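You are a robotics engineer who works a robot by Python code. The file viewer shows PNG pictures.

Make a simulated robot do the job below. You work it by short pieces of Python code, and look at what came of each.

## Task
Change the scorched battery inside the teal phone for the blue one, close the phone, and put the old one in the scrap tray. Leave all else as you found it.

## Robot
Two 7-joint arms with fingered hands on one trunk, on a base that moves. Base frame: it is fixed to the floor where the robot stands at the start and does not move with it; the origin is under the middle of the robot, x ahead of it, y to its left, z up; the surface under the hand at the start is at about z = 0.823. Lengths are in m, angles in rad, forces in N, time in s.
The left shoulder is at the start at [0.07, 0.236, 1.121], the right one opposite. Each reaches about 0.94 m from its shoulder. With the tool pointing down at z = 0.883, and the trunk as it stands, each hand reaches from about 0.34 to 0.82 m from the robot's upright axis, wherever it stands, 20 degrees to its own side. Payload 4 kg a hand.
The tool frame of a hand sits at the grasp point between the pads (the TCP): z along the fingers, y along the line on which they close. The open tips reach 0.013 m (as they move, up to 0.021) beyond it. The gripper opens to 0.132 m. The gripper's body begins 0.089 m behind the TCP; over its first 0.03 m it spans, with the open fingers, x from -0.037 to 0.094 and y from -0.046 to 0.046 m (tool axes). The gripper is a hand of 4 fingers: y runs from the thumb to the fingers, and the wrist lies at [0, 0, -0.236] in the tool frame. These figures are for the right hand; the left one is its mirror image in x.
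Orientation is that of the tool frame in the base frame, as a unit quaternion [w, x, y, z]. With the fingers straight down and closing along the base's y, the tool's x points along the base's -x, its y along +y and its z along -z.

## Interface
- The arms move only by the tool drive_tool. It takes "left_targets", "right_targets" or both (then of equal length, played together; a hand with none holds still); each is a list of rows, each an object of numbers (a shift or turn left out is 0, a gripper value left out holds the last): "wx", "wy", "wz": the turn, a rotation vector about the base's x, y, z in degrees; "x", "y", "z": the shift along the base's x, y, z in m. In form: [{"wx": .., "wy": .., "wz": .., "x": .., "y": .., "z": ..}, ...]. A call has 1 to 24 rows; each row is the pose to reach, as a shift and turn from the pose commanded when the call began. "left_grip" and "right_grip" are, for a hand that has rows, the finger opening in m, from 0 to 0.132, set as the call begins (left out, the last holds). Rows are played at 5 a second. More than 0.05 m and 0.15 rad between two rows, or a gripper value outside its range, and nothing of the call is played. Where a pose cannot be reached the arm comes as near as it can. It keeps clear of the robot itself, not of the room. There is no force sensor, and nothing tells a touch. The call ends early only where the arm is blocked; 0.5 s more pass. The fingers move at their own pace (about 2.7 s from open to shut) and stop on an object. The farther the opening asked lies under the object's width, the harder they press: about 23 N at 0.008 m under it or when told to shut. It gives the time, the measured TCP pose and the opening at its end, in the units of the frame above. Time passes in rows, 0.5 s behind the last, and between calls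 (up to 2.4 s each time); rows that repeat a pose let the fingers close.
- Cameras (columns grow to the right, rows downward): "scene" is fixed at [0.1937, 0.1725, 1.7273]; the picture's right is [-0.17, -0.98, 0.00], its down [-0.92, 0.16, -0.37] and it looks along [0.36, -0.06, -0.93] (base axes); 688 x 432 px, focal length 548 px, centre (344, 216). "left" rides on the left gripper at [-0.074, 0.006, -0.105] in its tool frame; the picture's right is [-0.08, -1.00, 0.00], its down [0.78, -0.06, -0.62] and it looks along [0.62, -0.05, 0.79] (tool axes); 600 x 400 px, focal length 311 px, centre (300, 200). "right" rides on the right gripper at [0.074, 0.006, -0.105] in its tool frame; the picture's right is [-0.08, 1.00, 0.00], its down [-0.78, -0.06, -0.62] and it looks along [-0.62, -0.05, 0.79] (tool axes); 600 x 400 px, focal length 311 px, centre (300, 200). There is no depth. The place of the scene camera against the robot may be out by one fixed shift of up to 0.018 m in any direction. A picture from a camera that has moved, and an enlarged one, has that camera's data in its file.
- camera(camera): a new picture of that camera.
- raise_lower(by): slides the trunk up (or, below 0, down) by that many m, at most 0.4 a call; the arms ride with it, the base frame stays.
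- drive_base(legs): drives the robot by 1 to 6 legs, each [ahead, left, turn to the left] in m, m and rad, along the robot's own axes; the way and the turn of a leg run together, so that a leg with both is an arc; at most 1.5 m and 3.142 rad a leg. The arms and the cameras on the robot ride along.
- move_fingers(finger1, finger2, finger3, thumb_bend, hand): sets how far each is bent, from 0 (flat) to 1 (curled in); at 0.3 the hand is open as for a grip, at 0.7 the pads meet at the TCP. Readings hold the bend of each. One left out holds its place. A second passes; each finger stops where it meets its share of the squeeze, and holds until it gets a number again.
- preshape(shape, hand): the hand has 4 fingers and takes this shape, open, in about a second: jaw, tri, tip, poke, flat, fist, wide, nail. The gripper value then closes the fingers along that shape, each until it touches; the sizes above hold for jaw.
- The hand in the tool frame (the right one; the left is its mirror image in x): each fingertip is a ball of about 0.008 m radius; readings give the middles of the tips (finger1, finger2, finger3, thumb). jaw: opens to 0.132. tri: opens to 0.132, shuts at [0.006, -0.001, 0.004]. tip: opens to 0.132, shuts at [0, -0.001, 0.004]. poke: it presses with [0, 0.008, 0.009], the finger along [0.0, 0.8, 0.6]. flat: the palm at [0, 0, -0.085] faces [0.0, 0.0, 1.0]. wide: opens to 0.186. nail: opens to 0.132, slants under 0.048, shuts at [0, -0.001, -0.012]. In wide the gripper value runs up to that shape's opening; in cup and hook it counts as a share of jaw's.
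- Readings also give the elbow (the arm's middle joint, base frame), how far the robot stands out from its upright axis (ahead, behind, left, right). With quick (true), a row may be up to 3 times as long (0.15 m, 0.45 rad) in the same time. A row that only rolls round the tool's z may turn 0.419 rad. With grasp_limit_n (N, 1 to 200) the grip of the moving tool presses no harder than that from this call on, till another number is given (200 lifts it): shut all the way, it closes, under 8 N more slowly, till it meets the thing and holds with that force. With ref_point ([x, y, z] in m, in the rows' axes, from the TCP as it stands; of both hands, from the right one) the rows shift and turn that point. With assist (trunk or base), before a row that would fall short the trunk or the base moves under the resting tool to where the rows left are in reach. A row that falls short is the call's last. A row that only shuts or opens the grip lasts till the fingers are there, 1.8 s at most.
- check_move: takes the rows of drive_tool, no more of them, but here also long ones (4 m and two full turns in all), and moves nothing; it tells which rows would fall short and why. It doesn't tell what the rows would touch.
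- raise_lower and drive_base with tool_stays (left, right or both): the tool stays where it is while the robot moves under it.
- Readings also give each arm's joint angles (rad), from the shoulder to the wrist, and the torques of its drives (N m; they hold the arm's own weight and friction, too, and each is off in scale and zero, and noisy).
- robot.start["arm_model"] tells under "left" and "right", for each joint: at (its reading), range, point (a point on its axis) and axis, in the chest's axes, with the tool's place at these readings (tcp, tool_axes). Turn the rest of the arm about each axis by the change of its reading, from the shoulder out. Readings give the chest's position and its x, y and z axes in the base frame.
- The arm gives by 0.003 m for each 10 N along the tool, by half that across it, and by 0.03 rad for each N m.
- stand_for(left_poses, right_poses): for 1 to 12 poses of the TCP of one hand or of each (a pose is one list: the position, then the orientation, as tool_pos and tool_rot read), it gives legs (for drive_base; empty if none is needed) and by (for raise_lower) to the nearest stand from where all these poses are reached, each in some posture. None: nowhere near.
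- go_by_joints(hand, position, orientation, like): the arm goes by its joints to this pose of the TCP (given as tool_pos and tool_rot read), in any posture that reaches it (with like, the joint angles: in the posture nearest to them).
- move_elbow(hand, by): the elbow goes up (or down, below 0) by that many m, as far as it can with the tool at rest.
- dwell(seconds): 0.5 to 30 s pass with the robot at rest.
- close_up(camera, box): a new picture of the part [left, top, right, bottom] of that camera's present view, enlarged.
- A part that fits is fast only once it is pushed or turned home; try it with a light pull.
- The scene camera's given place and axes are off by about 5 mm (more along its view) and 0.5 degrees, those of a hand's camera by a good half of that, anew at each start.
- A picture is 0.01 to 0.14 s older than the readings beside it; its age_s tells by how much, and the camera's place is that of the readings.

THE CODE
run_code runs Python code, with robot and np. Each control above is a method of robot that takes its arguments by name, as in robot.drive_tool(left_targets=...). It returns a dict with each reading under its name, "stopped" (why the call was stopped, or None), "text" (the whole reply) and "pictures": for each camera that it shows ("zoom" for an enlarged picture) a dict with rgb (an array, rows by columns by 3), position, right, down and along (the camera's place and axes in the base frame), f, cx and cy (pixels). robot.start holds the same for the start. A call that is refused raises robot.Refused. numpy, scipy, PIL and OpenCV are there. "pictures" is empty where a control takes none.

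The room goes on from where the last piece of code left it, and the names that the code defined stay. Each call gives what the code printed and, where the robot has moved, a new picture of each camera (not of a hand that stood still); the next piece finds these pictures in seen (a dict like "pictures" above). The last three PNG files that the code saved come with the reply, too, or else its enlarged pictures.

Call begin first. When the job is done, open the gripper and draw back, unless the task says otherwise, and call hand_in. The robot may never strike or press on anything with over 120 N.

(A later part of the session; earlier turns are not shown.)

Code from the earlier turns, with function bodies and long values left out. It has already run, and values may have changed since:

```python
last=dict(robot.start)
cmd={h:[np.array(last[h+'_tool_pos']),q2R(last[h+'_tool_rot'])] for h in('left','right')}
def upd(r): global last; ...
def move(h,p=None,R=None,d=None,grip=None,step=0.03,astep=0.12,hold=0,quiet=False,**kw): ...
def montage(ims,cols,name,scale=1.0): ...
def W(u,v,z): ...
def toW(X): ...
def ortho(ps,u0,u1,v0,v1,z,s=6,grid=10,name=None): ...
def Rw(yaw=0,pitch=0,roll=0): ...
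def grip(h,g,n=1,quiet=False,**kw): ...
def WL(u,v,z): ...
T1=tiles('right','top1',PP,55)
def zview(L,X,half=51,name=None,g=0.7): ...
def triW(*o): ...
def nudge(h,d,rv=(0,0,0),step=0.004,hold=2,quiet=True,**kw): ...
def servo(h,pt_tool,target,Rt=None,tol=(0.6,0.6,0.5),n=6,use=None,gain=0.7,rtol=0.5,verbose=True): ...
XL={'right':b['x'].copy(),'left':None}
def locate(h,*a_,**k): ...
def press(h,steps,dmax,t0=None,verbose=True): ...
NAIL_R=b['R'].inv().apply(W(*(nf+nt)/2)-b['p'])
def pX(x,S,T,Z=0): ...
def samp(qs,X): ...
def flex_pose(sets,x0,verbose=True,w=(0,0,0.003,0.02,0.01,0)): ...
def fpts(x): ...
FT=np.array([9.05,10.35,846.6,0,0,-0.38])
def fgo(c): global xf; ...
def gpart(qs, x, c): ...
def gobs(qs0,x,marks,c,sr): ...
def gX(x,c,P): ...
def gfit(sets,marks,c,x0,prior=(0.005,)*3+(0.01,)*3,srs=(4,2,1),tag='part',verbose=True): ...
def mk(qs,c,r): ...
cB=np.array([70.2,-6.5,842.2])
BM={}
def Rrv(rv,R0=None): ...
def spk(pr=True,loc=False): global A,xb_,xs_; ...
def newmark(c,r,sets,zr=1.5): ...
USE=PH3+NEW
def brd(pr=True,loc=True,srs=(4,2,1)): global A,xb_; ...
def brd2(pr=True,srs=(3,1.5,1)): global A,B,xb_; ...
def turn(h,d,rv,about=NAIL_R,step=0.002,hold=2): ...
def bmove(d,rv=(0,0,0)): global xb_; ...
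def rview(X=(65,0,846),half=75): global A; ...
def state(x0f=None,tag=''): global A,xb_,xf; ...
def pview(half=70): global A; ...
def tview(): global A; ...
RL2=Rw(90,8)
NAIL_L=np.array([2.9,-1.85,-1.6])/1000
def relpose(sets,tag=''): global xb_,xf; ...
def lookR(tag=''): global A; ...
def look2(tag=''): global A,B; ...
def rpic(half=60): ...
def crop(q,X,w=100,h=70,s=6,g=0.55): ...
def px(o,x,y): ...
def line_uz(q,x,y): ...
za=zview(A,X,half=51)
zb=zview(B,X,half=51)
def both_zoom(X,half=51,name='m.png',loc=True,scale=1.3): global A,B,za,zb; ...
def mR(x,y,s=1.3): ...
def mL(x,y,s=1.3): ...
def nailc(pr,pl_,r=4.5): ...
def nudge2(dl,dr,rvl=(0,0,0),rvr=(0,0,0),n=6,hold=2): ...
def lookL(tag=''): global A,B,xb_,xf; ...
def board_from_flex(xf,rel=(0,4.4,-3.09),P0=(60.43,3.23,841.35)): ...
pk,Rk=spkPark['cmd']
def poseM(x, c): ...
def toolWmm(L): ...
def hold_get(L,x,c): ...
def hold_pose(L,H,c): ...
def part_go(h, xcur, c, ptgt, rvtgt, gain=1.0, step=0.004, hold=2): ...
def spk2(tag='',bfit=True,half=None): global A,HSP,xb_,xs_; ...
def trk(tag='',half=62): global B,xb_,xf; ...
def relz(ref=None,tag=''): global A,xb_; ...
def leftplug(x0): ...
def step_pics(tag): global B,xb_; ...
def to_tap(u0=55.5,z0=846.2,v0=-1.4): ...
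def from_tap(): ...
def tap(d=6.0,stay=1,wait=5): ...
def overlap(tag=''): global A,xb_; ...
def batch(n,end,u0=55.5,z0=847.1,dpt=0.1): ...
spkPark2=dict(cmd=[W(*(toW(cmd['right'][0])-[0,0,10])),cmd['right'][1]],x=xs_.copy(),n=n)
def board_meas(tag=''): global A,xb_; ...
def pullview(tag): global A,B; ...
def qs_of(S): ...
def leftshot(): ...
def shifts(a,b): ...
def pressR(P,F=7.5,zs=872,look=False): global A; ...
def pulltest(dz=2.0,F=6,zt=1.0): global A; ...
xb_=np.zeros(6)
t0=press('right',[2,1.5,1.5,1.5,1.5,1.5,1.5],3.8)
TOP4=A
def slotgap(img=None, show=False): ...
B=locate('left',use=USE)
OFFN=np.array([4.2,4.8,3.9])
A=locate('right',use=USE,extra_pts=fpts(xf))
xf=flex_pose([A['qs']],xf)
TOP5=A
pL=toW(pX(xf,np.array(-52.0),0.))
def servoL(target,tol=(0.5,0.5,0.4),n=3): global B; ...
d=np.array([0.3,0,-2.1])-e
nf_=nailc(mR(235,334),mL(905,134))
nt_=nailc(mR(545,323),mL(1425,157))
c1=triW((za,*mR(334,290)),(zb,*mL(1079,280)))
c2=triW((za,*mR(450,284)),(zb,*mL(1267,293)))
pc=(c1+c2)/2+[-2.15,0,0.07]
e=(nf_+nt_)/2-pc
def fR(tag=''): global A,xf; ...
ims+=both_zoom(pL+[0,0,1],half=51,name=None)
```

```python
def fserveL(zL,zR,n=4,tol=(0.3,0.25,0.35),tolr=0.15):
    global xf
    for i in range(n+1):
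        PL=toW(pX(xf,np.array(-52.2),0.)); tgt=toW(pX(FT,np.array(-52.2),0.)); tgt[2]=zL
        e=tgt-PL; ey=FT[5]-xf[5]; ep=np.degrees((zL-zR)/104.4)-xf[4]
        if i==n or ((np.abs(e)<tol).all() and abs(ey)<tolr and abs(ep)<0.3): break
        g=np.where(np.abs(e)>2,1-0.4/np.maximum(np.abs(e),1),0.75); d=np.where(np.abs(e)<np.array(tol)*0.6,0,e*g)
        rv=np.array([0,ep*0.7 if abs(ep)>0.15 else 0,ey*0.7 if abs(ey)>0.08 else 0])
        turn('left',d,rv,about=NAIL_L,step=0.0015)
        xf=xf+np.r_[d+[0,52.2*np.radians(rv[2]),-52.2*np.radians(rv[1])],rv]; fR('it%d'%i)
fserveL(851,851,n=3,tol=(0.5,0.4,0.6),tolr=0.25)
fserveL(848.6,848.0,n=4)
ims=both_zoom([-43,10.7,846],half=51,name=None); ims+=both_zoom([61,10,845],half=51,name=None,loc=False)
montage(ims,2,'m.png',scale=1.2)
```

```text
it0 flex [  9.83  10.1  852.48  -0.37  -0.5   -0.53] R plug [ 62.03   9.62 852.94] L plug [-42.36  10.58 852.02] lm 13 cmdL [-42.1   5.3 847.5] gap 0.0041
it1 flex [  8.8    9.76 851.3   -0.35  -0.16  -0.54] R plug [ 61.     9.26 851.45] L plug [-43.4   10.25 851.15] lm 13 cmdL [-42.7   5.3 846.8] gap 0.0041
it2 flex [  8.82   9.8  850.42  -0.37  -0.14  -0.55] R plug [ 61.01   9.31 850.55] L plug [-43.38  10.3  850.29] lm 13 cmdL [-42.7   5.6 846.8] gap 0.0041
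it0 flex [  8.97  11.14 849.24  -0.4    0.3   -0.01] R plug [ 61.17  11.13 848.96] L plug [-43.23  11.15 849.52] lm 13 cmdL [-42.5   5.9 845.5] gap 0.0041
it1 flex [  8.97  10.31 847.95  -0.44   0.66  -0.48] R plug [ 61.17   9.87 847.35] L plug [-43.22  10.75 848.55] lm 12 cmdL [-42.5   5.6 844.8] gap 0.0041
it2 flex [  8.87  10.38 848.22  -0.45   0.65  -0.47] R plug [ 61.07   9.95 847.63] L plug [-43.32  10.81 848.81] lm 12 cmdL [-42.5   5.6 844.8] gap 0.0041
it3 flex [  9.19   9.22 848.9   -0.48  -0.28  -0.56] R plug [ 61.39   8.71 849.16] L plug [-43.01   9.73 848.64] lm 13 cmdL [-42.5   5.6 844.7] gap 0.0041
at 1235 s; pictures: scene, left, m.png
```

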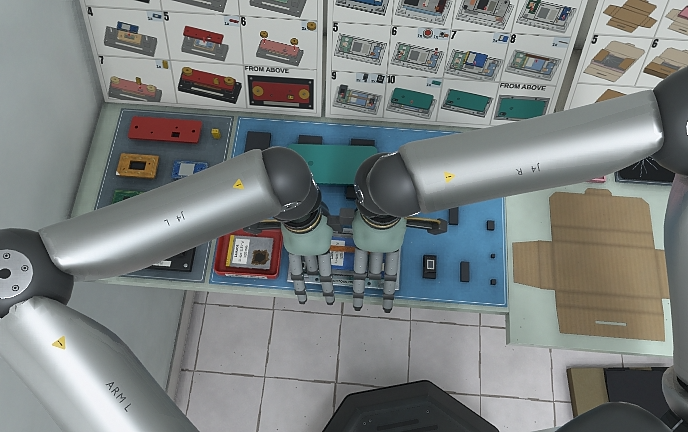

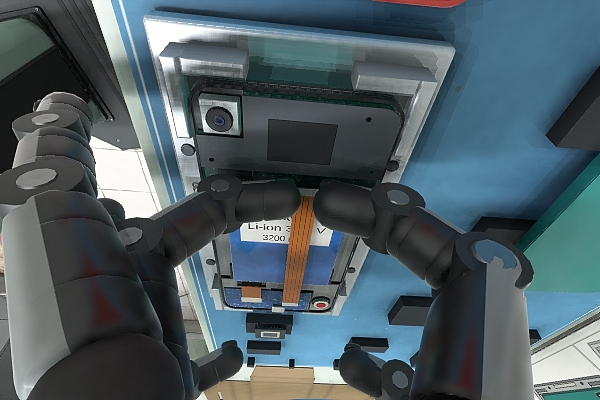

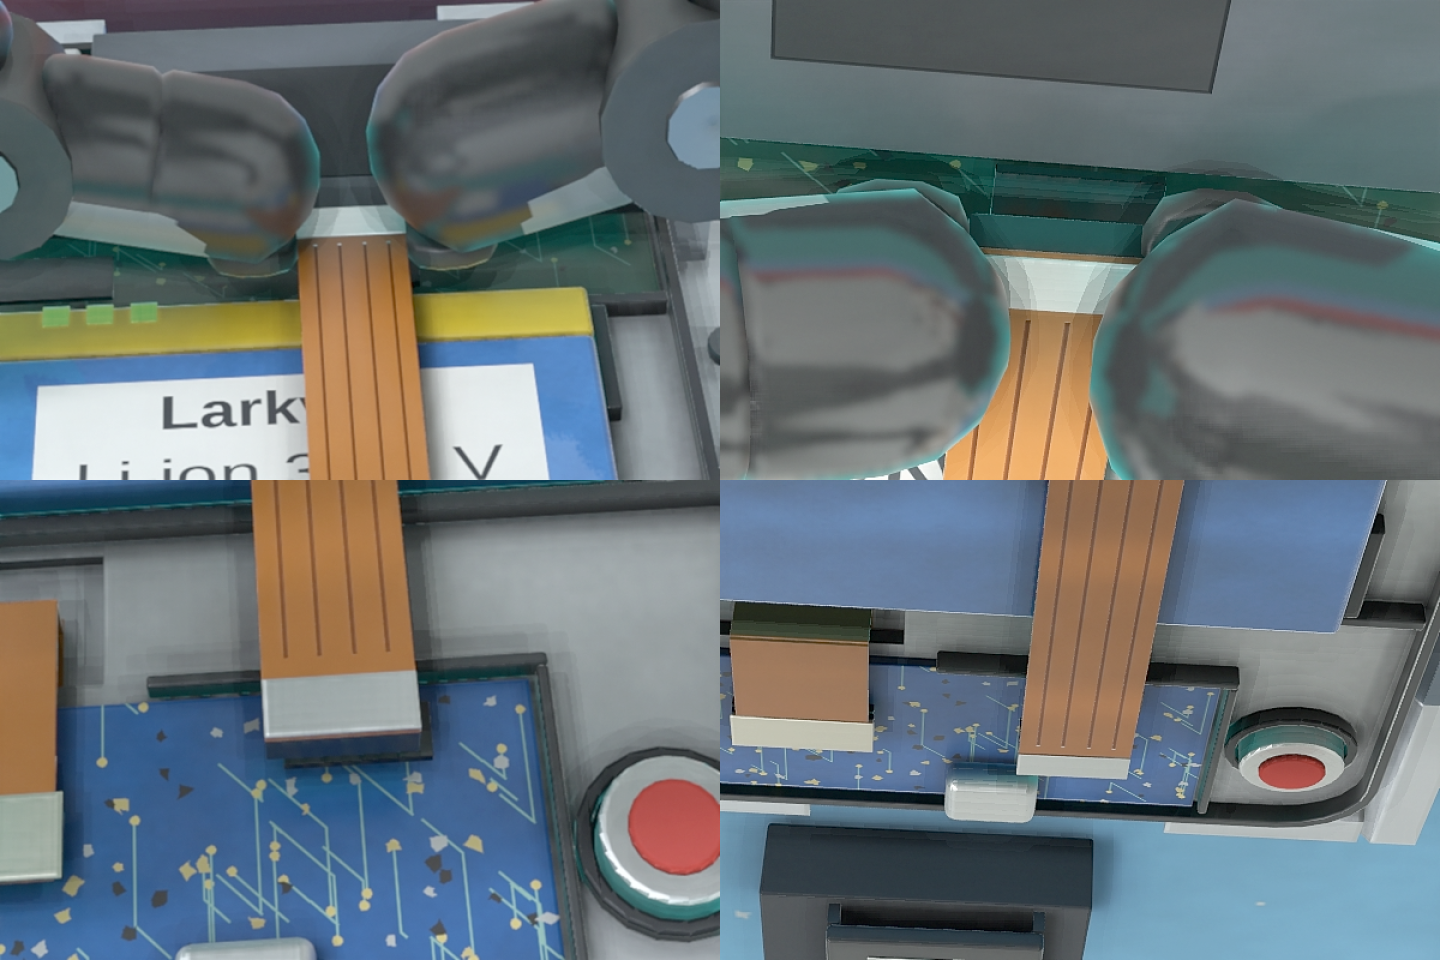

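```python
def fstep(zL,zR,gain=0.6):
    global xf
    PL=toW(pX(xf,np.array(-52.2),0.)); tgt=toW(pX(FT,np.array(-52.2),0.)); tgt[2]=zL
    e=tgt-PL; ey=FT[5]-xf[5]; ep=np.degrees((zL-zR)/104.4)-xf[4]
    d=np.where(np.abs(e)<0.2,0,e*gain); rv=np.array([0,ep*gain if abs(ep)>0.15 else 0,ey*gain if abs(ey)>0.1 else 0])
    turn('left',d,rv,about=NAIL_L,step=0.0015)
    xf=xf+np.r_[d+[0,52.2*np.radians(rv[2]),-52.2*np.radians(rv[1])],rv]*0.7; fR('step')
def fok(t=0.35):
    PL=toW(pX(xf,np.array(-52.2),0.)); PR=toW(pX(xf,np.array(52.2),0.))
    eL=PL-toW(pX(FT,np.array(-52.2),0.)); eR=PR-toW(pX(FT,np.array(52.2),0.))
    return np.abs(eL[:2]).max()<t and np.abs(eR[:2]).max()<t and eL[2]<1.8 and eR[2]<0.9
for i in range(6):
    fstep(848.1,847.0,0.55)
    if fok(): print('ok'); break
print(last['left_joint torques'])
```

```text
step flex [  9.14  10.5  848.47  -0.5    0.38  -0.03] R plug [ 61.34  10.47 848.12] L plug [-43.06  10.52 848.82] lm 13 cmdL [-42.5   6.1 844.4] gap 0.0041
step flex [  9.17  10.15 847.86  -0.56   0.68  -0.48] R plug [ 61.37   9.7  847.25] L plug [-43.02  10.59 848.48] lm 12 cmdL [-42.5   6.1 844. ] gap 0.0041
step flex [  8.44   8.54 848.44  -0.61   0.38  -0.54] R plug [ 60.63   8.04 848.09] L plug [-43.76   9.03 848.79] lm 13 cmdL [-42.5   6.1 843.8] gap 0.0041
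step flex [  9.18  10.68 847.63  -0.63   0.64  -0.47] R plug [ 61.37  10.24 847.05] L plug [-43.02  11.11 848.21] lm 14 cmdL [-42.2   7.  843.4] gap 0.0041
step flex [  9.55  10.67 846.76  -0.67   0.58  -0.41] R plug [ 61.74  10.29 846.23] L plug [-42.65  11.05 847.28] lm 13 cmdL [-42.2   6.8 843.4] gap 0.0041
step flex [  9.53  10.64 846.78  -0.7    0.58  -0.42] R plug [ 61.73  10.26 846.25] L plug [-42.66  11.02 847.3 ] lm 12 cmdL [-42.4   6.6 843.9] gap 0.0041
[17.93, -0.34, 7.58, -2.19, 0.28, 0.27, 0.24]
at 1239 s; pictures: scene, 9301_zoom.png, 9302_zoom.png, 9303_zoom.png
```

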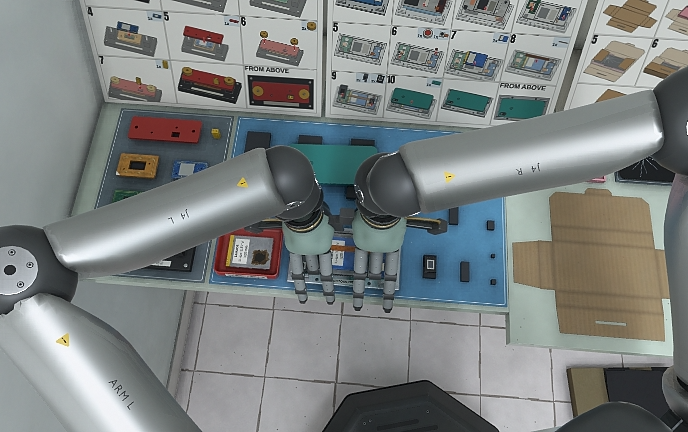

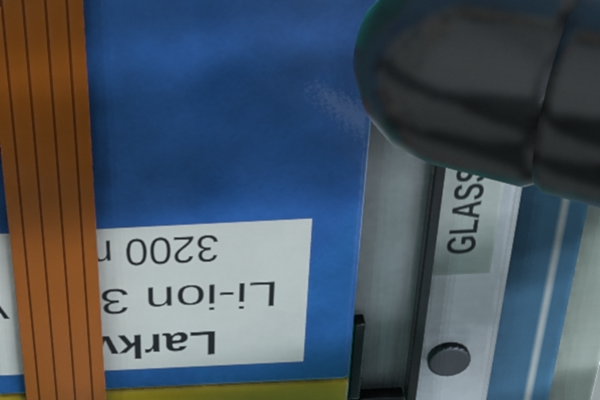

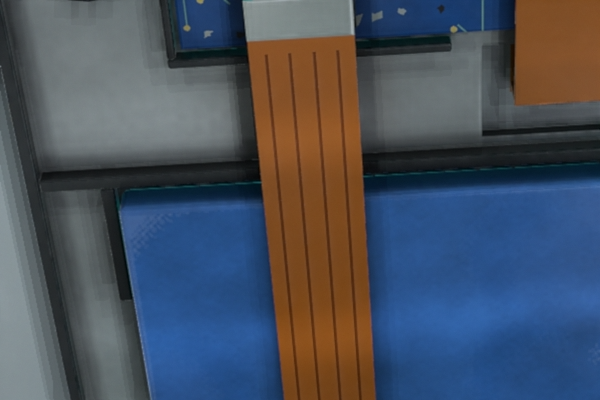

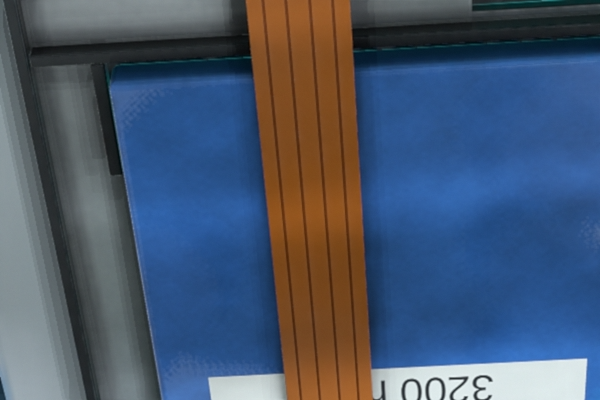

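```python
grip('left',0.008,6,grasp_limit_n=4); fR('opened')
ims=both_zoom([-43,10.7,846],half=51,name=None); ims+=both_zoom([61,10,845],half=51,name=None,loc=False)
montage(ims,2,'m.png',scale=1.2)
```

```text
left ask 0.008 gap 0.0085 bend [0.06, 0.73, 0.02, 0.89] tips [[-0.0235, 0.0969, -0.0072], [0.0001, 0.0124, -0.0116], [0.0224, 0.1018, -0.0117], [0.0003, -0.0143, -0.0131]]
opened flex [  9.51  11.02 846.05  -0.64  -0.12  -0.47] R plug [ 61.71  10.59 846.16] L plug [-42.69  11.45 845.93] lm 13 cmdL [-42.4   6.6 843.9] gap 0.0085
at 1241 s; pictures: scene, left, m.png
```

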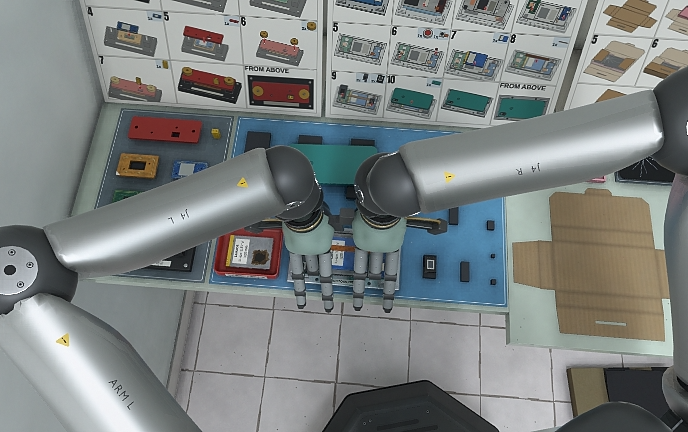

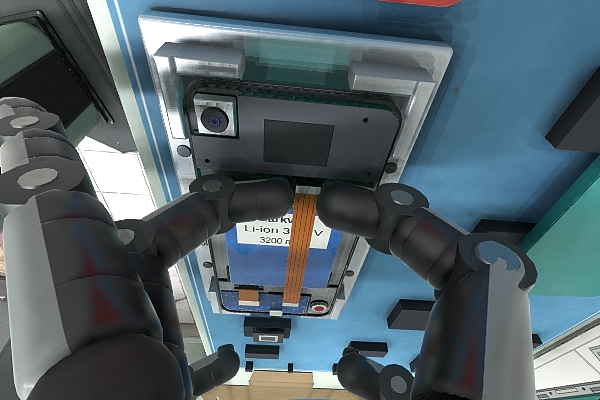

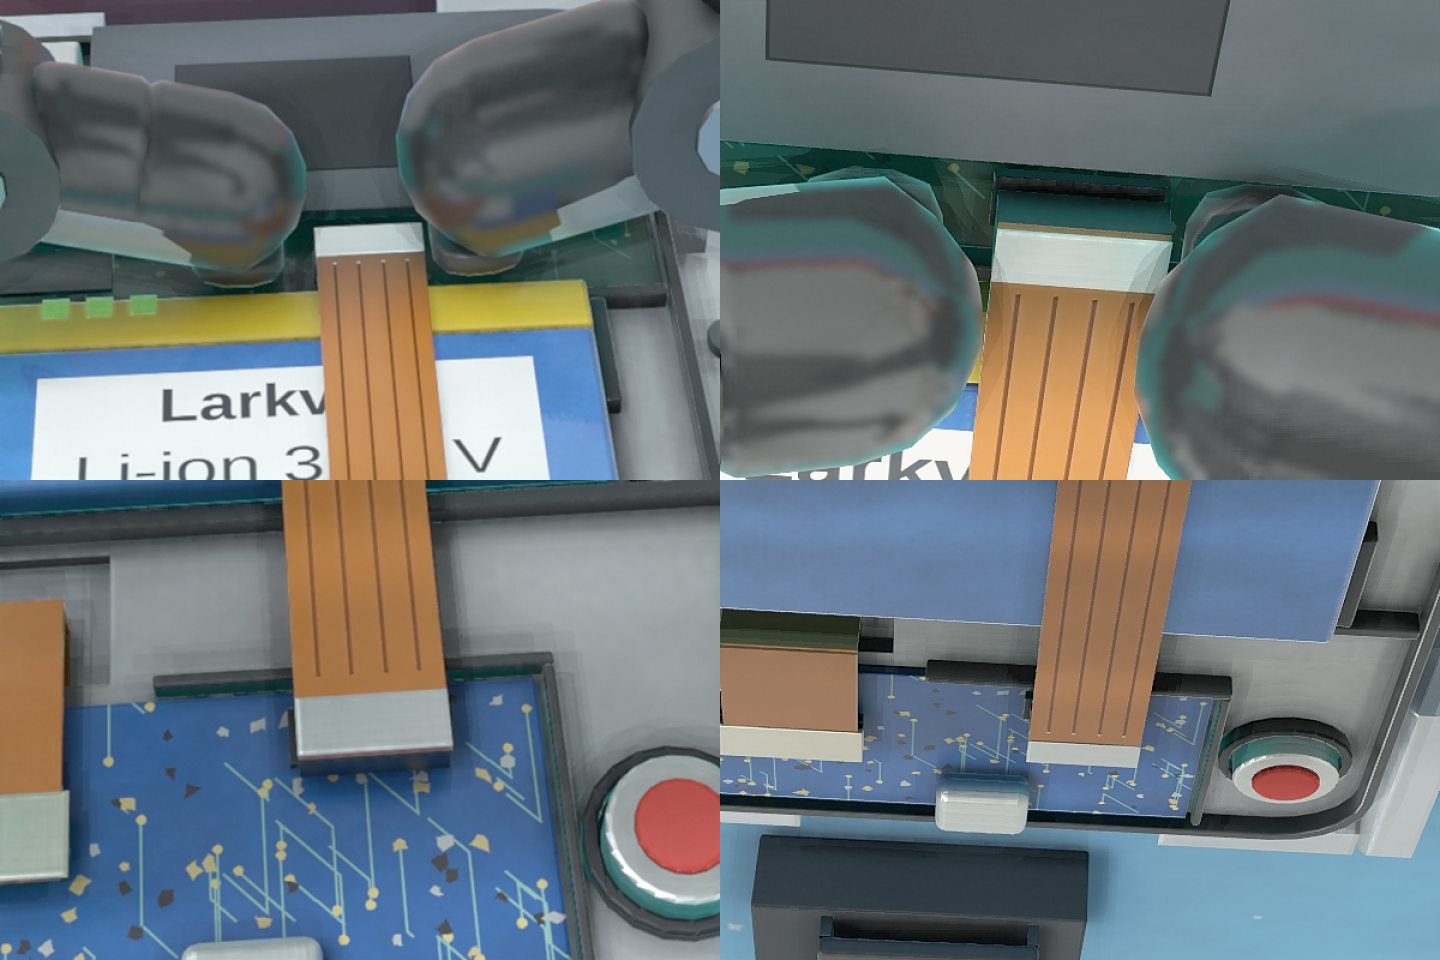

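```python
grip('left',0.016,4,quiet=True)
nudge('left',[0,0,10],step=0.002,hold=0)
nudge('left',[-8,0,18],step=0.006,hold=0)
grip('left',0.05,1,quiet=True)
move('left',WL(-75,2,895),Rw(90,28),quiet=True,step=0.01,hold=3)
fR('free'); xfFree=xf.copy()
def fL(tag=''):
    global B
    B=locate('left',use=USE,extra_pts=fpts(xf),verbose=False); x=flex_pose([B['qs']],xf,verbose=False,w=(0,0,1,1,1,0))
    print(tag,'flex(left cam)',np.round(x,2),B['good']); return x
fL('free')
grip('right',0.0,6,quiet=True,grasp_limit_n=5)
move('right',W(9-OFFN[0],10.7-OFFN[1],870),Rw(90),quiet=True,step=0.012)
move('right',W(9-OFFN[0],10.7-OFFN[1],849),Rw(90),quiet=True,step=0.006,hold=2)
A=servo('right',NAIL_R,[9,10.3,849],None,tol=(1.5,0.8,0.8),n=2,use=USE); print(A['good'])
both_zoom([9,10,847],half=60);
```

```text
free flex [  9.58  10.88 846.2   -0.79  -0.11  -0.22] R plug [ 61.78  10.68 846.3 ] L plug [-42.62  11.08 846.09] lm 22 cmdL [-73.4   1.8 892.7] gap 0.0497
free flex(left cam) [ 10.43  11.12 846.22  -0.79  -0.23  -0.08] 13
 servo [  7.06  11.25 851.91] rot err [0. 0. 0.] cmd [  4.8   5.9 849. ]
 servo [  7.28  11.04 849.86] rot err [0. 0. 0.] cmd [  6.2   5.2 847. ]
 servo [  8.45  10.35 849.39] rot err [0. 0. 0.] cmd [  7.4   4.7 846.4]
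15
at 1254 s; pictures: scene, right, left, m.png
```

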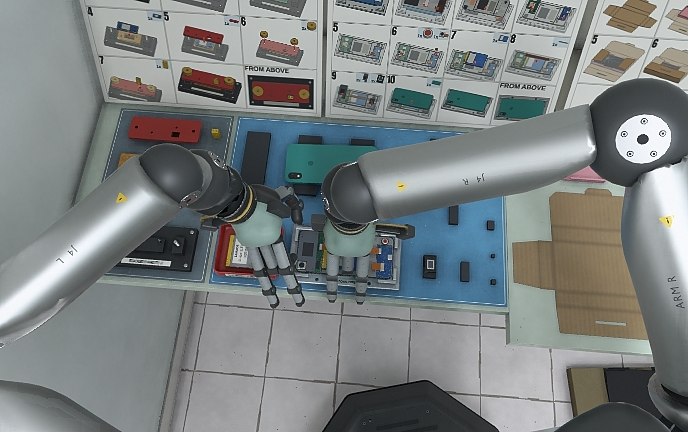

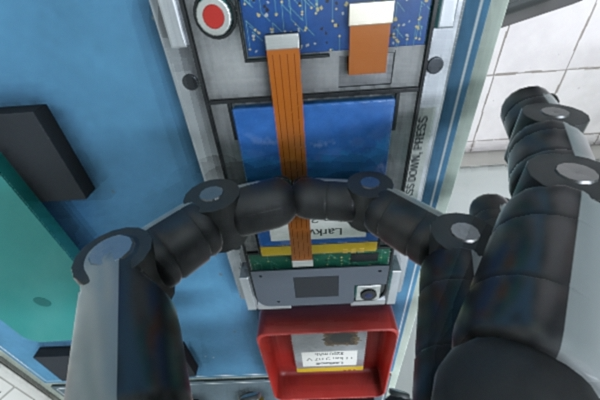

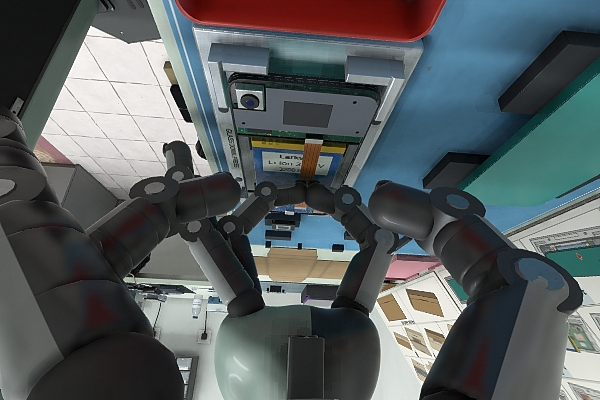

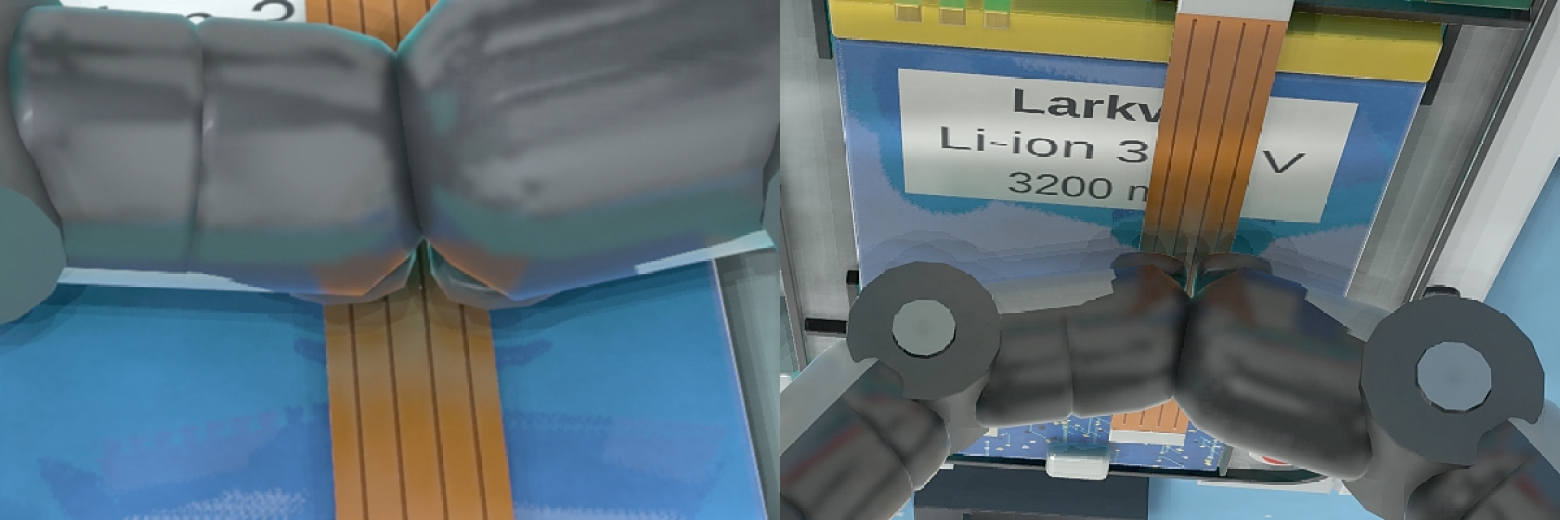

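```python
def ftrack(tag=''):
    global A
    A=locate('right',use=USE,extra_pts=fpts(xf),verbose=False); x=flex_pose([A['qs']],xf,verbose=False,w=(0,0,0.5,1,1,0))
    print(tag,'flex',np.round(x,2),'lm',A['good'],'cmd z',round(toW(cmd['right'][0])[2],1),'drop',round(t0-last['right_joint torques'][0],2)); return x
t0=last['right_joint torques'][0]; ftrack('before')
for dz in (2.2,1.3,1.3,1.5,2,2,2):
    nudge('right',[0,0,-dz],step=0.0008,hold=2); x=ftrack()
    if t0-last['right_joint torques'][0]>5.5 or np.abs(x[:2]-FT[:2]).max()>1.3: break
```

```text
before flex [  9.86  10.93 846.33  -0.79  -0.07  -0.14] lm 15 cmd z 846.4 drop 0.0
 flex [  9.82  10.96 846.29  -0.79  -0.08  -0.13] lm 15 cmd z 844.2 drop 0.29
 flex [  9.44  10.68 846.4   -0.79  -0.06  -0.11] lm 16 cmd z 842.9 drop 1.02
 flex [  8.86  10.46 846.5   -0.79  -0.05  -0.12] lm 16 cmd z 841.6 drop 1.78
 flex [  8.85  10.42 846.47  -0.78  -0.06  -0.18] lm 15 cmd z 840.1 drop 2.67
 flex [  8.85  10.46 846.47  -0.79  -0.06  -0.18] lm 16 cmd z 838.1 drop 3.6
 flex [  8.85  10.44 846.47  -0.79  -0.06  -0.19] lm 16 cmd z 836.1 drop 5.08
 flex [  8.86  10.41 846.51  -0.78  -0.06  -0.19] lm 15 cmd z 834.1 drop 6.54
at 1261 s; pictures: scene, right, 9609_zoom.png, 9610_zoom.png, 9611_zoom.png
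```

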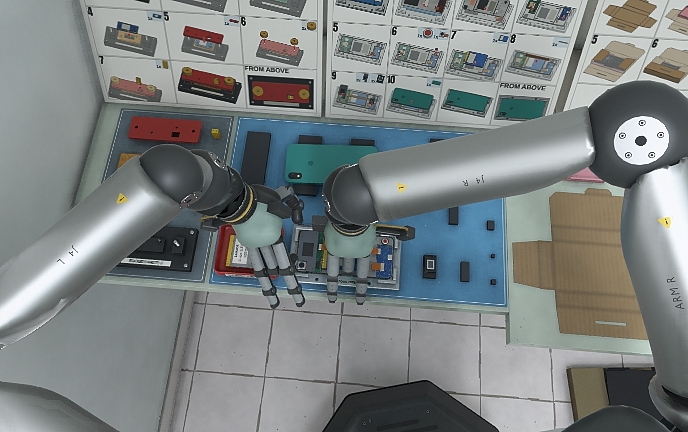

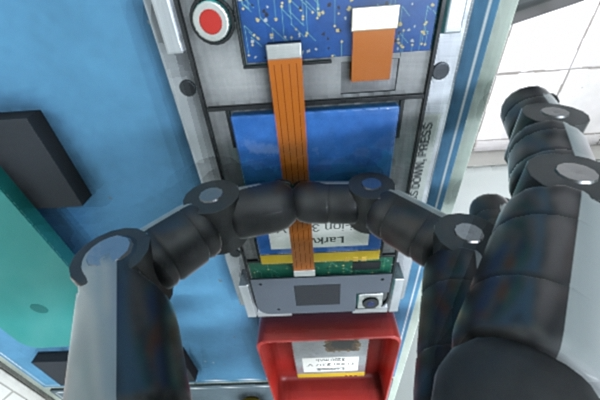

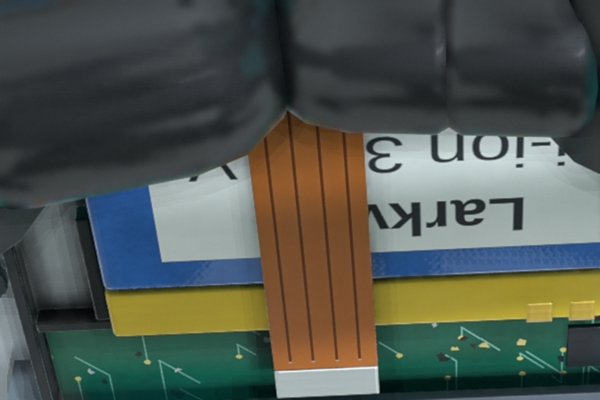

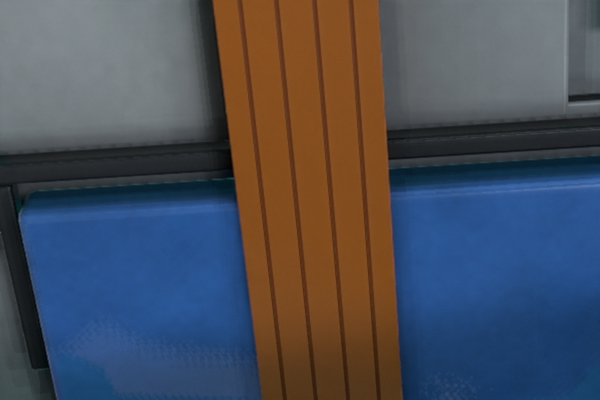

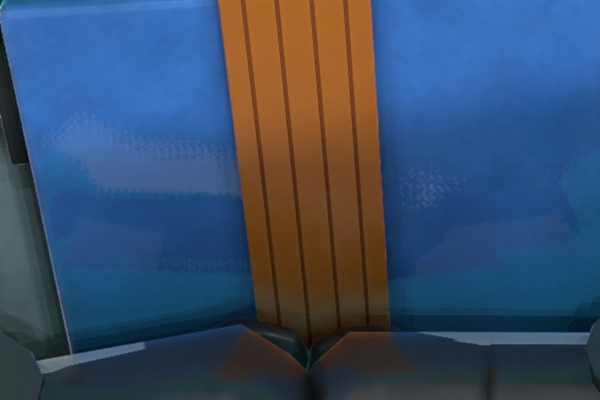

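```python
nudge('right',[0,0,14],step=0.002,hold=1); ftrack('released')
nudge('right',[0,0,20],step=0.006,hold=0)
def pressR(P,F=4.0,zs=868,look=False,off=None,steps=(2,1.5,1.5,1.5,1.5,1.5,1.5)):
    global A
    P=np.array(P,float); off=OFFN if off is None else np.array(off,float)
    cz=toW(cmd['right'][0])
    move('right',W(P[0]-off[0],P[1]-off[1],max(cz[2],zs)),Rw(90),quiet=True,step=0.012)
    move('right',W(*(P-off+[0,0,6])),Rw(90),quiet=True,step=0.006,hold=2)
    for k in range(2):
        A=locate('right',use=USE,verbose=False); cur=toW(A['p']+A['R'].apply(NAIL_R))
        if A['good']<7: cur=toW(cmd['right'][0])+off; print('  (dead reckoning)'); break
        e=P+[0,0,4]-cur
        if k==1 or (np.abs(e)<[1.2,1.2,2.5]).all(): break
        nudge('right',e*0.75,hold=1)
    print('over',np.round(cur,1),A['good'])
    t0=last['right_joint torques'][0]
    press('right',[max(cur[2]-P[2]-0.8,0.5),*steps],F,t0=t0,verbose=False); print('drop',round(t0-last['right_joint torques'][0],2),'cmd',np.round(toW(cmd['right'][0]),1))
    upd(robot.dwell(seconds=0.8))
    im=both_zoom(P,half=60,name=None) if look else None
    nudge('right',[0,0,12],step=0.002,hold=0)
    c=toW(cmd['right'][0]); move('right',W(c[0],c[1],zs),Rw(90),quiet=True,step=0.008)
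    return im
ims=pressR([60.5,10.3,846.6],F=3.5,look=True)
ims+=pressR([70,30.5,844.6],F=3.0,look=True)
montage(ims,2,'m.png')
```

```text
released flex [  8.85  10.41 846.48  -0.79  -0.05  -0.19] lm 14 cmd z 848.1 drop 0.2
over [ 60.6  10.5 850.8] 15
drop 3.7 cmd [ 57.2   5.  839.2]
over [ 69.9  30.1 849. ] 15
drop 4.05 cmd [ 65.9  24.1 836.5]
at 1281 s; pictures: scene, right, m.png
```

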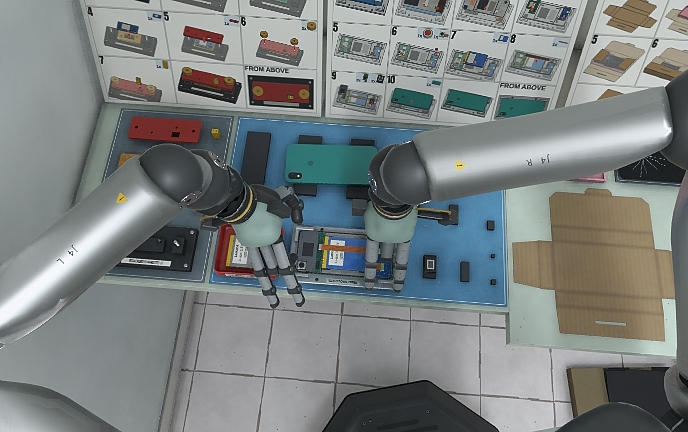

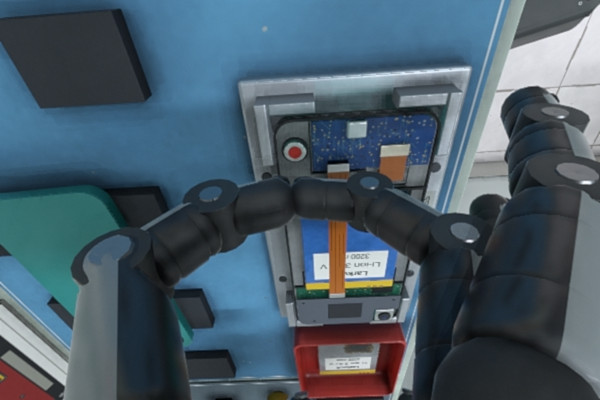

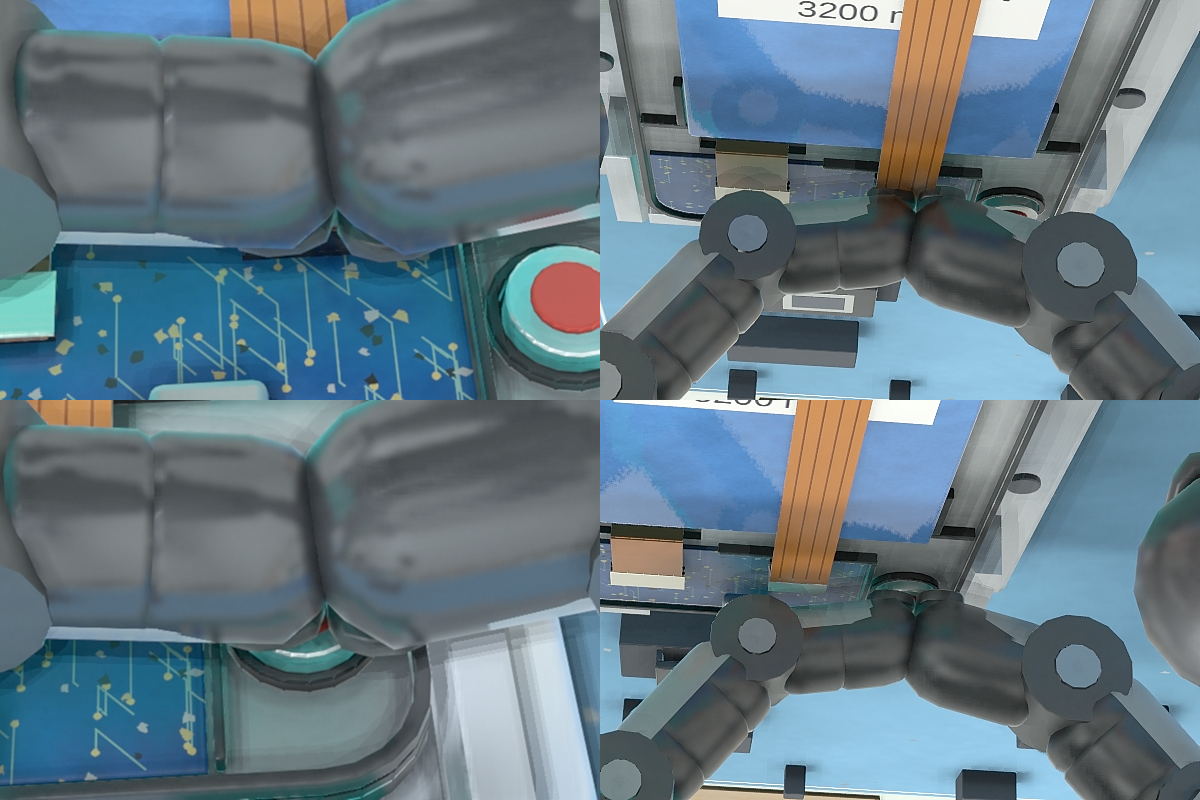

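```python
def survey(tag=''):
    global A,xf,xb_
    A=locate('right',use=USE,extra_pts=fpts(xf)+[W(*l['c']) for l in BM.values()]+[W(52,-17,843)],verbose=False)
    xb_=gfit([A['qs']],BM,cB,np.zeros(6),tag=tag+' board'); x=flex_pose([A['qs']],xf,verbose=False,w=(0,0,0.5,1,1,0)); print('flex',np.round(x,2),'lm',A['good'])
    im=ortho(A['qs'],51,54,-28,-5,844.5,s=30,grid=0).astype(float); o=(im[...,0]-im[...,2]).mean(1); vv=-5-(np.arange(len(o))+0.5)/30
    idx=np.where(o>o.max()*0.5)[0]; g=im.mean((1,2))
    print('tab v',round(vv[idx[0]],2),round(vv[idx[-1]],2),'cam',np.round(toW(A['qs'][0]['position']),1))
    return A
grip('right',0.05,1,quiet=True)
move('right',W(48,0,878),Rw(90),quiet=True,step=0.008,hold=4)
xf=np.array([8.85,10.42,846.48,-0.5,-0.05,-0.2]); survey('now')
Asave=A
for nm,S in (('T1',T1),('TOP4',TOP4),('TOP5',TOP5)):
    im=ortho(qs_of(S),51,54,-28,-5,844.5,s=30,grid=0).astype(float); o=(im[...,0]-im[...,2]).mean(1); vv=-5-(np.arange(len(o))+0.5)/30
    idx=np.where(o>o.max()*0.5)[0]; print(nm,'tab v',round(vv[idx[0]],2),round(vv[idx[-1]],2))
ortho(A['qs'],-62,92,-42,42,844.5,s=8,name='o.png');
```

```text
now board [ 0.05  0.28  0.35 -0.19 -0.21  0.14] n 15 good 15 med 0.018
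flex [  8.58  10.53 846.32  -0.5   -0.12  -0.15] lm 23
tab v -10.38 -22.72 cam [123.7  -2.1 986. ]
T1 tab v -10.78 -23.68
TOP4 tab v -10.08 -22.38
TOP5 tab v -10.52 -22.85
at 1284 s; pictures: scene, right, o.png
```

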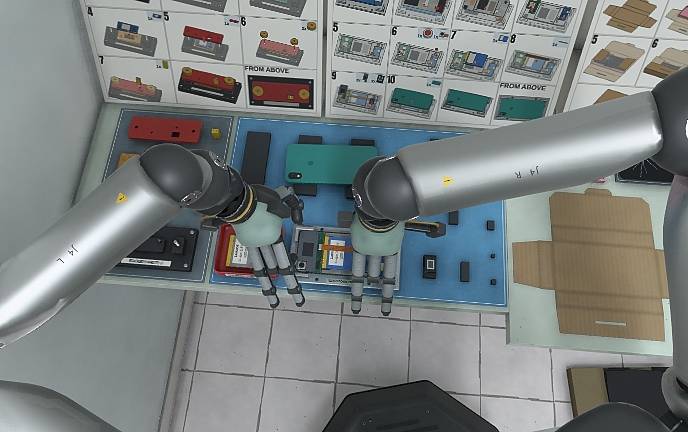

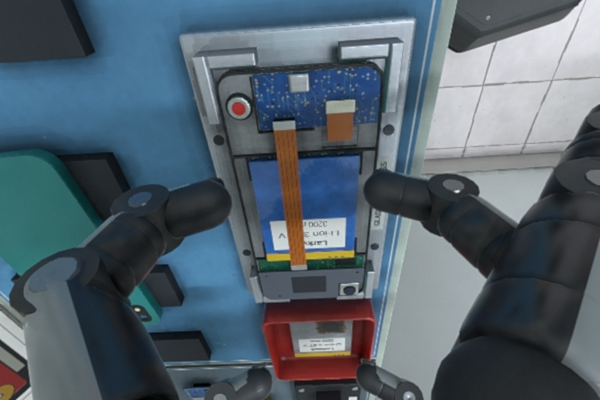

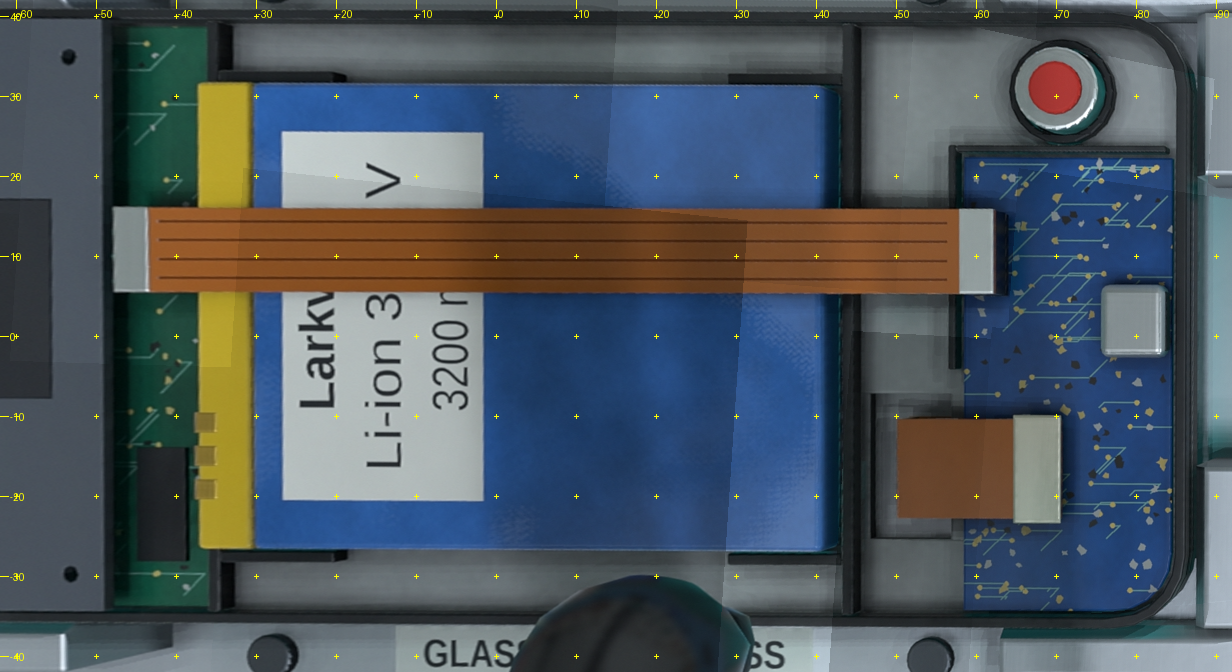

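```python
move('right',W(62,0,882),Rw(90),quiet=True,step=0.01)
move('left',WL(-55,6,880),Rw(90,3),quiet=True,step=0.01)
grip('left',0.0,6,quiet=True,grasp_limit_n=5)
RL3=Rw(90,3); NLB=np.array([1.8,-1.9,-1.0])/1000
def pressL(P,F=3.5,zs=868,look=False):
    global B
    P=np.array(P,float)
    cz=toW(cmd['left'][0])
    move('left',WL(P[0]+2.3,P[1]-2,max(cz[2],zs))-RL3.apply(NLB),RL3,quiet=True,step=0.012)
    move('left',WL(*(P+[2.3,-2,8]))-RL3.apply(NLB),RL3,quiet=True,step=0.006,hold=2)
    for k in range(2):
        B=locate('left',use=USE,verbose=False); cur=toW(B['p']+B['R'].apply(NLB)); print('  at',np.round(cur,1),B['good'])
        if B['good']<5: cur=P+[0,0,6]; break
        e=P+[0,0,4.5]-cur
        if k==1 or (np.abs(e)<[1.2,1.2,2.5]).all(): break
        nudge('left',e*0.75,hold=1)
    t0=last['left_joint torques'][0]
    press('left',[max(cur[2]-P[2]-1.5,0.5),1.5,1.5,1.5,1.5,1.5,1.5,1.5,1.5],F,t0=t0,verbose=False); print('drop',round(t0-last['left_joint torques'][0],2),'cmd',np.round(toW(cmd['left'][0]),1))
    upd(robot.dwell(seconds=0.8))
    im=both_zoom(P,half=60,name=None) if look else None
    nudge('left',[0,0,12],step=0.002,hold=0)
    c=toW(cmd['left'][0]); nudge('left',[0,0,zs-c[2]],step=0.008,hold=0)
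    return im
ims=pressL([-42.5,10.6,846.6],F=3.5,look=True)
ims+=pressL([-62,4,845.5],F=4.5,look=True)
montage(ims,2,'m.png')
```

```text
at [-41.3  10.5 854. ] 8
  at [-42.3  11.2 851.3] 9
drop 3.97 cmd [-41.2   6.6 839.8]
  at [-61.8   4.2 851.2] 8
drop 4.93 cmd [-59.8  -0.1 838.5]
at 1308 s; pictures: scene, right, left, m.png
```

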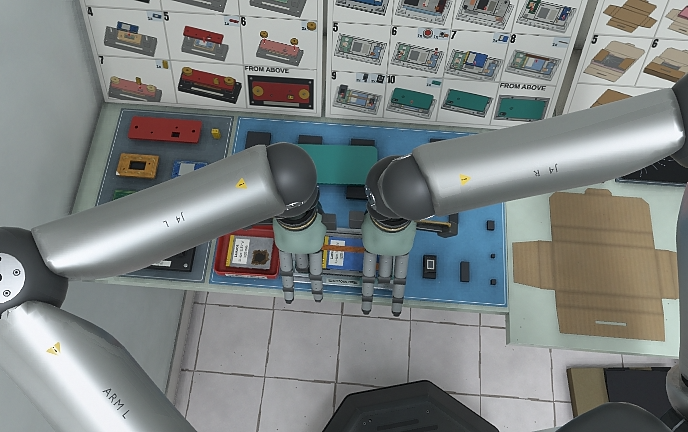

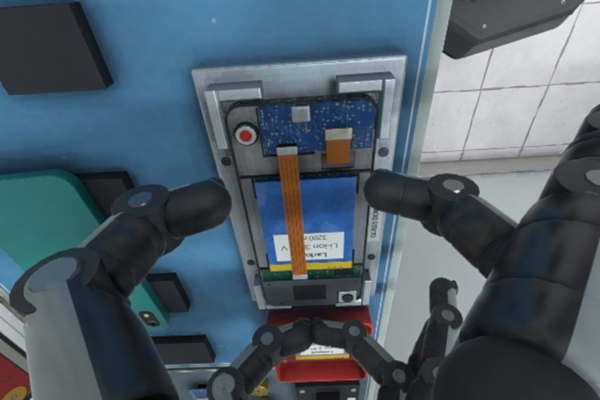

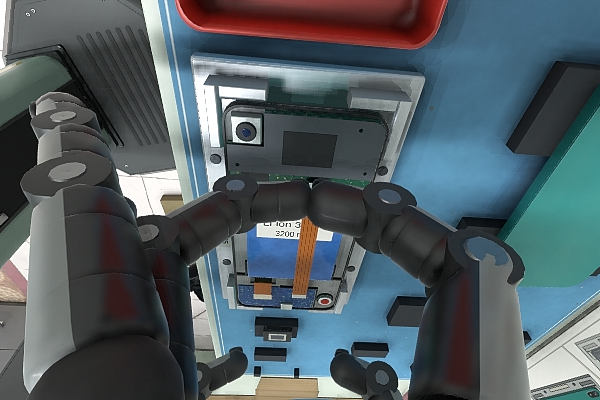

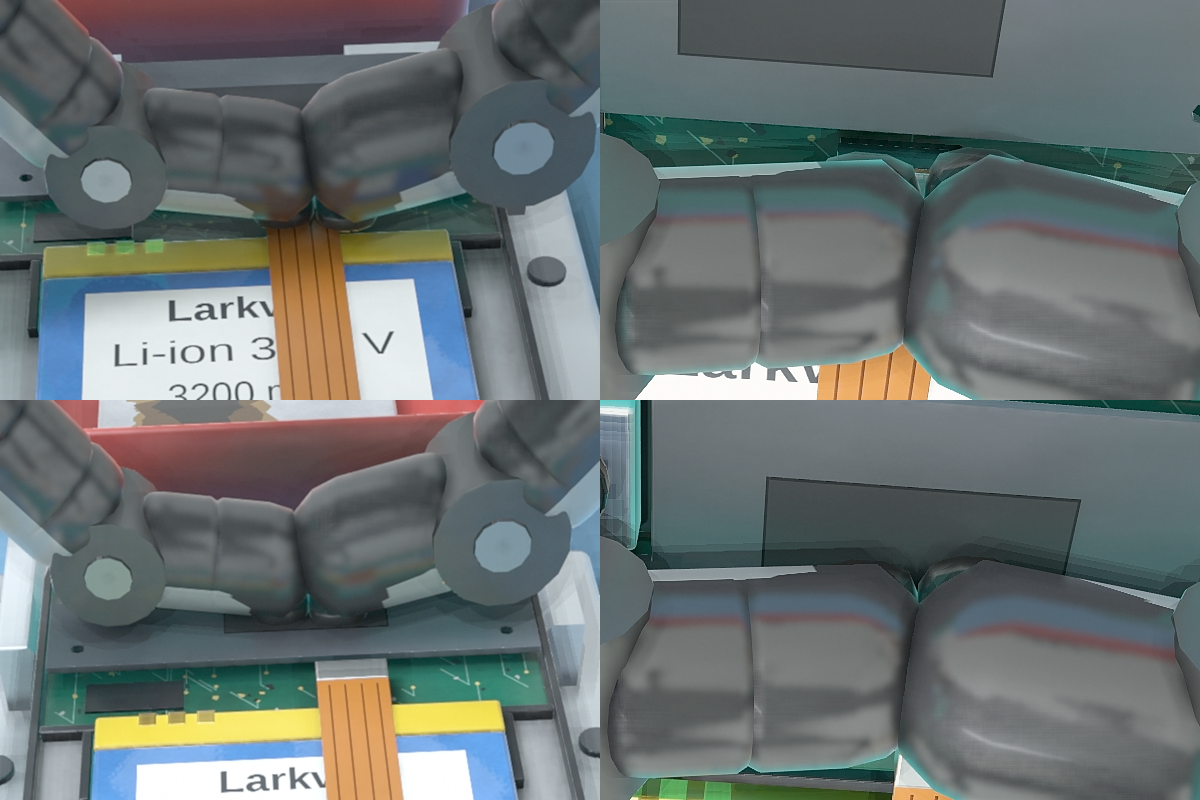

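```python
nudge('left',[0,0,15],step=0.008,hold=0); grip('left',0.05,1,quiet=True)
move('left',WL(-45,-15,890),Rw(90,28),quiet=True,step=0.01,hold=1)
survey('pre-speaker'); XLsave=XL['right'].copy()
move('right',W(144.5,-10,876),Rk,quiet=True,step=0.02)
grip('right',0.031,4,grasp_limit_n=5,quiet=True)
move('right',W(144.5,-10,845),Rk,quiet=True,step=0.008,hold=2)
xs_=spkPark2['x'].copy(); n=spk()
nudge('right',np.array([-1,0,1.0])-n,step=0.003,hold=2); n=spk()
nudge('right',(np.array([-1,0,-2.0])-n)*[0.6,0.6,0.9],step=0.001,hold=2); n=spk()
if abs(n[2]+2.05)>0.4: nudge('right',[0,0,(-2.05-n[2])*0.8],step=0.001,hold=2); n=spk()
grip('right',0.015,8,grasp_limit_n=5); n=spk()
zview(A,W(148,-6,836),half=80,name='r.png');
```

```text
pre-speaker board [ 0.05  0.33  0.23 -0.12 -0.09  0.19] n 17 good 17 med 0.027
flex [  8.57  10.56 846.28  -0.5   -0.14  -0.14] lm 21
tab v -10.32 -22.65 cam [140.1  -2.2 990.6]
speaker [77.59 15.98 -9.47 -0.71  0.5   0.6 ] n 4 good 4 med 0.006
  nail in speaker frame [-0.91 -1.96 13.01] cmd [144.5 -10.  845. ] tq 18.27
speaker [77.29 15.66 -8.62 -0.75  0.51  0.73] n 4 good 4 med 0.007
  nail in speaker frame [-0.75  1.14  0.52] cmd [144.4  -8.  833. ] tq 19.13
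speaker [77.15 14.47 -9.74 -0.71  0.6   0.74] n 4 good 4 med 0.005
  nail in speaker frame [-0.47  0.78 -2.33] cmd [144.3  -8.7 830.7] tq 19.47
right ask 0.015 gap 0.0182 bend [0.23, 0.71, 0.22, 0.52] tips [[0.0233, 0.0819, 0.0015], [-0.0001, 0.0167, -0.0109], [-0.0225, 0.0826, 0.0009], [0.0002, -0.0209, -0.0116]]
speaker [76.98 16.73 -9.83  0.24  0.84  0.8 ] n 4 good 4 med 0.015
  nail in speaker frame [-0.22 -1.58 -1.83] cmd [144.3  -8.7 830.7] tq 18.61
at 1321 s; pictures: scene, right, left, r.png
```

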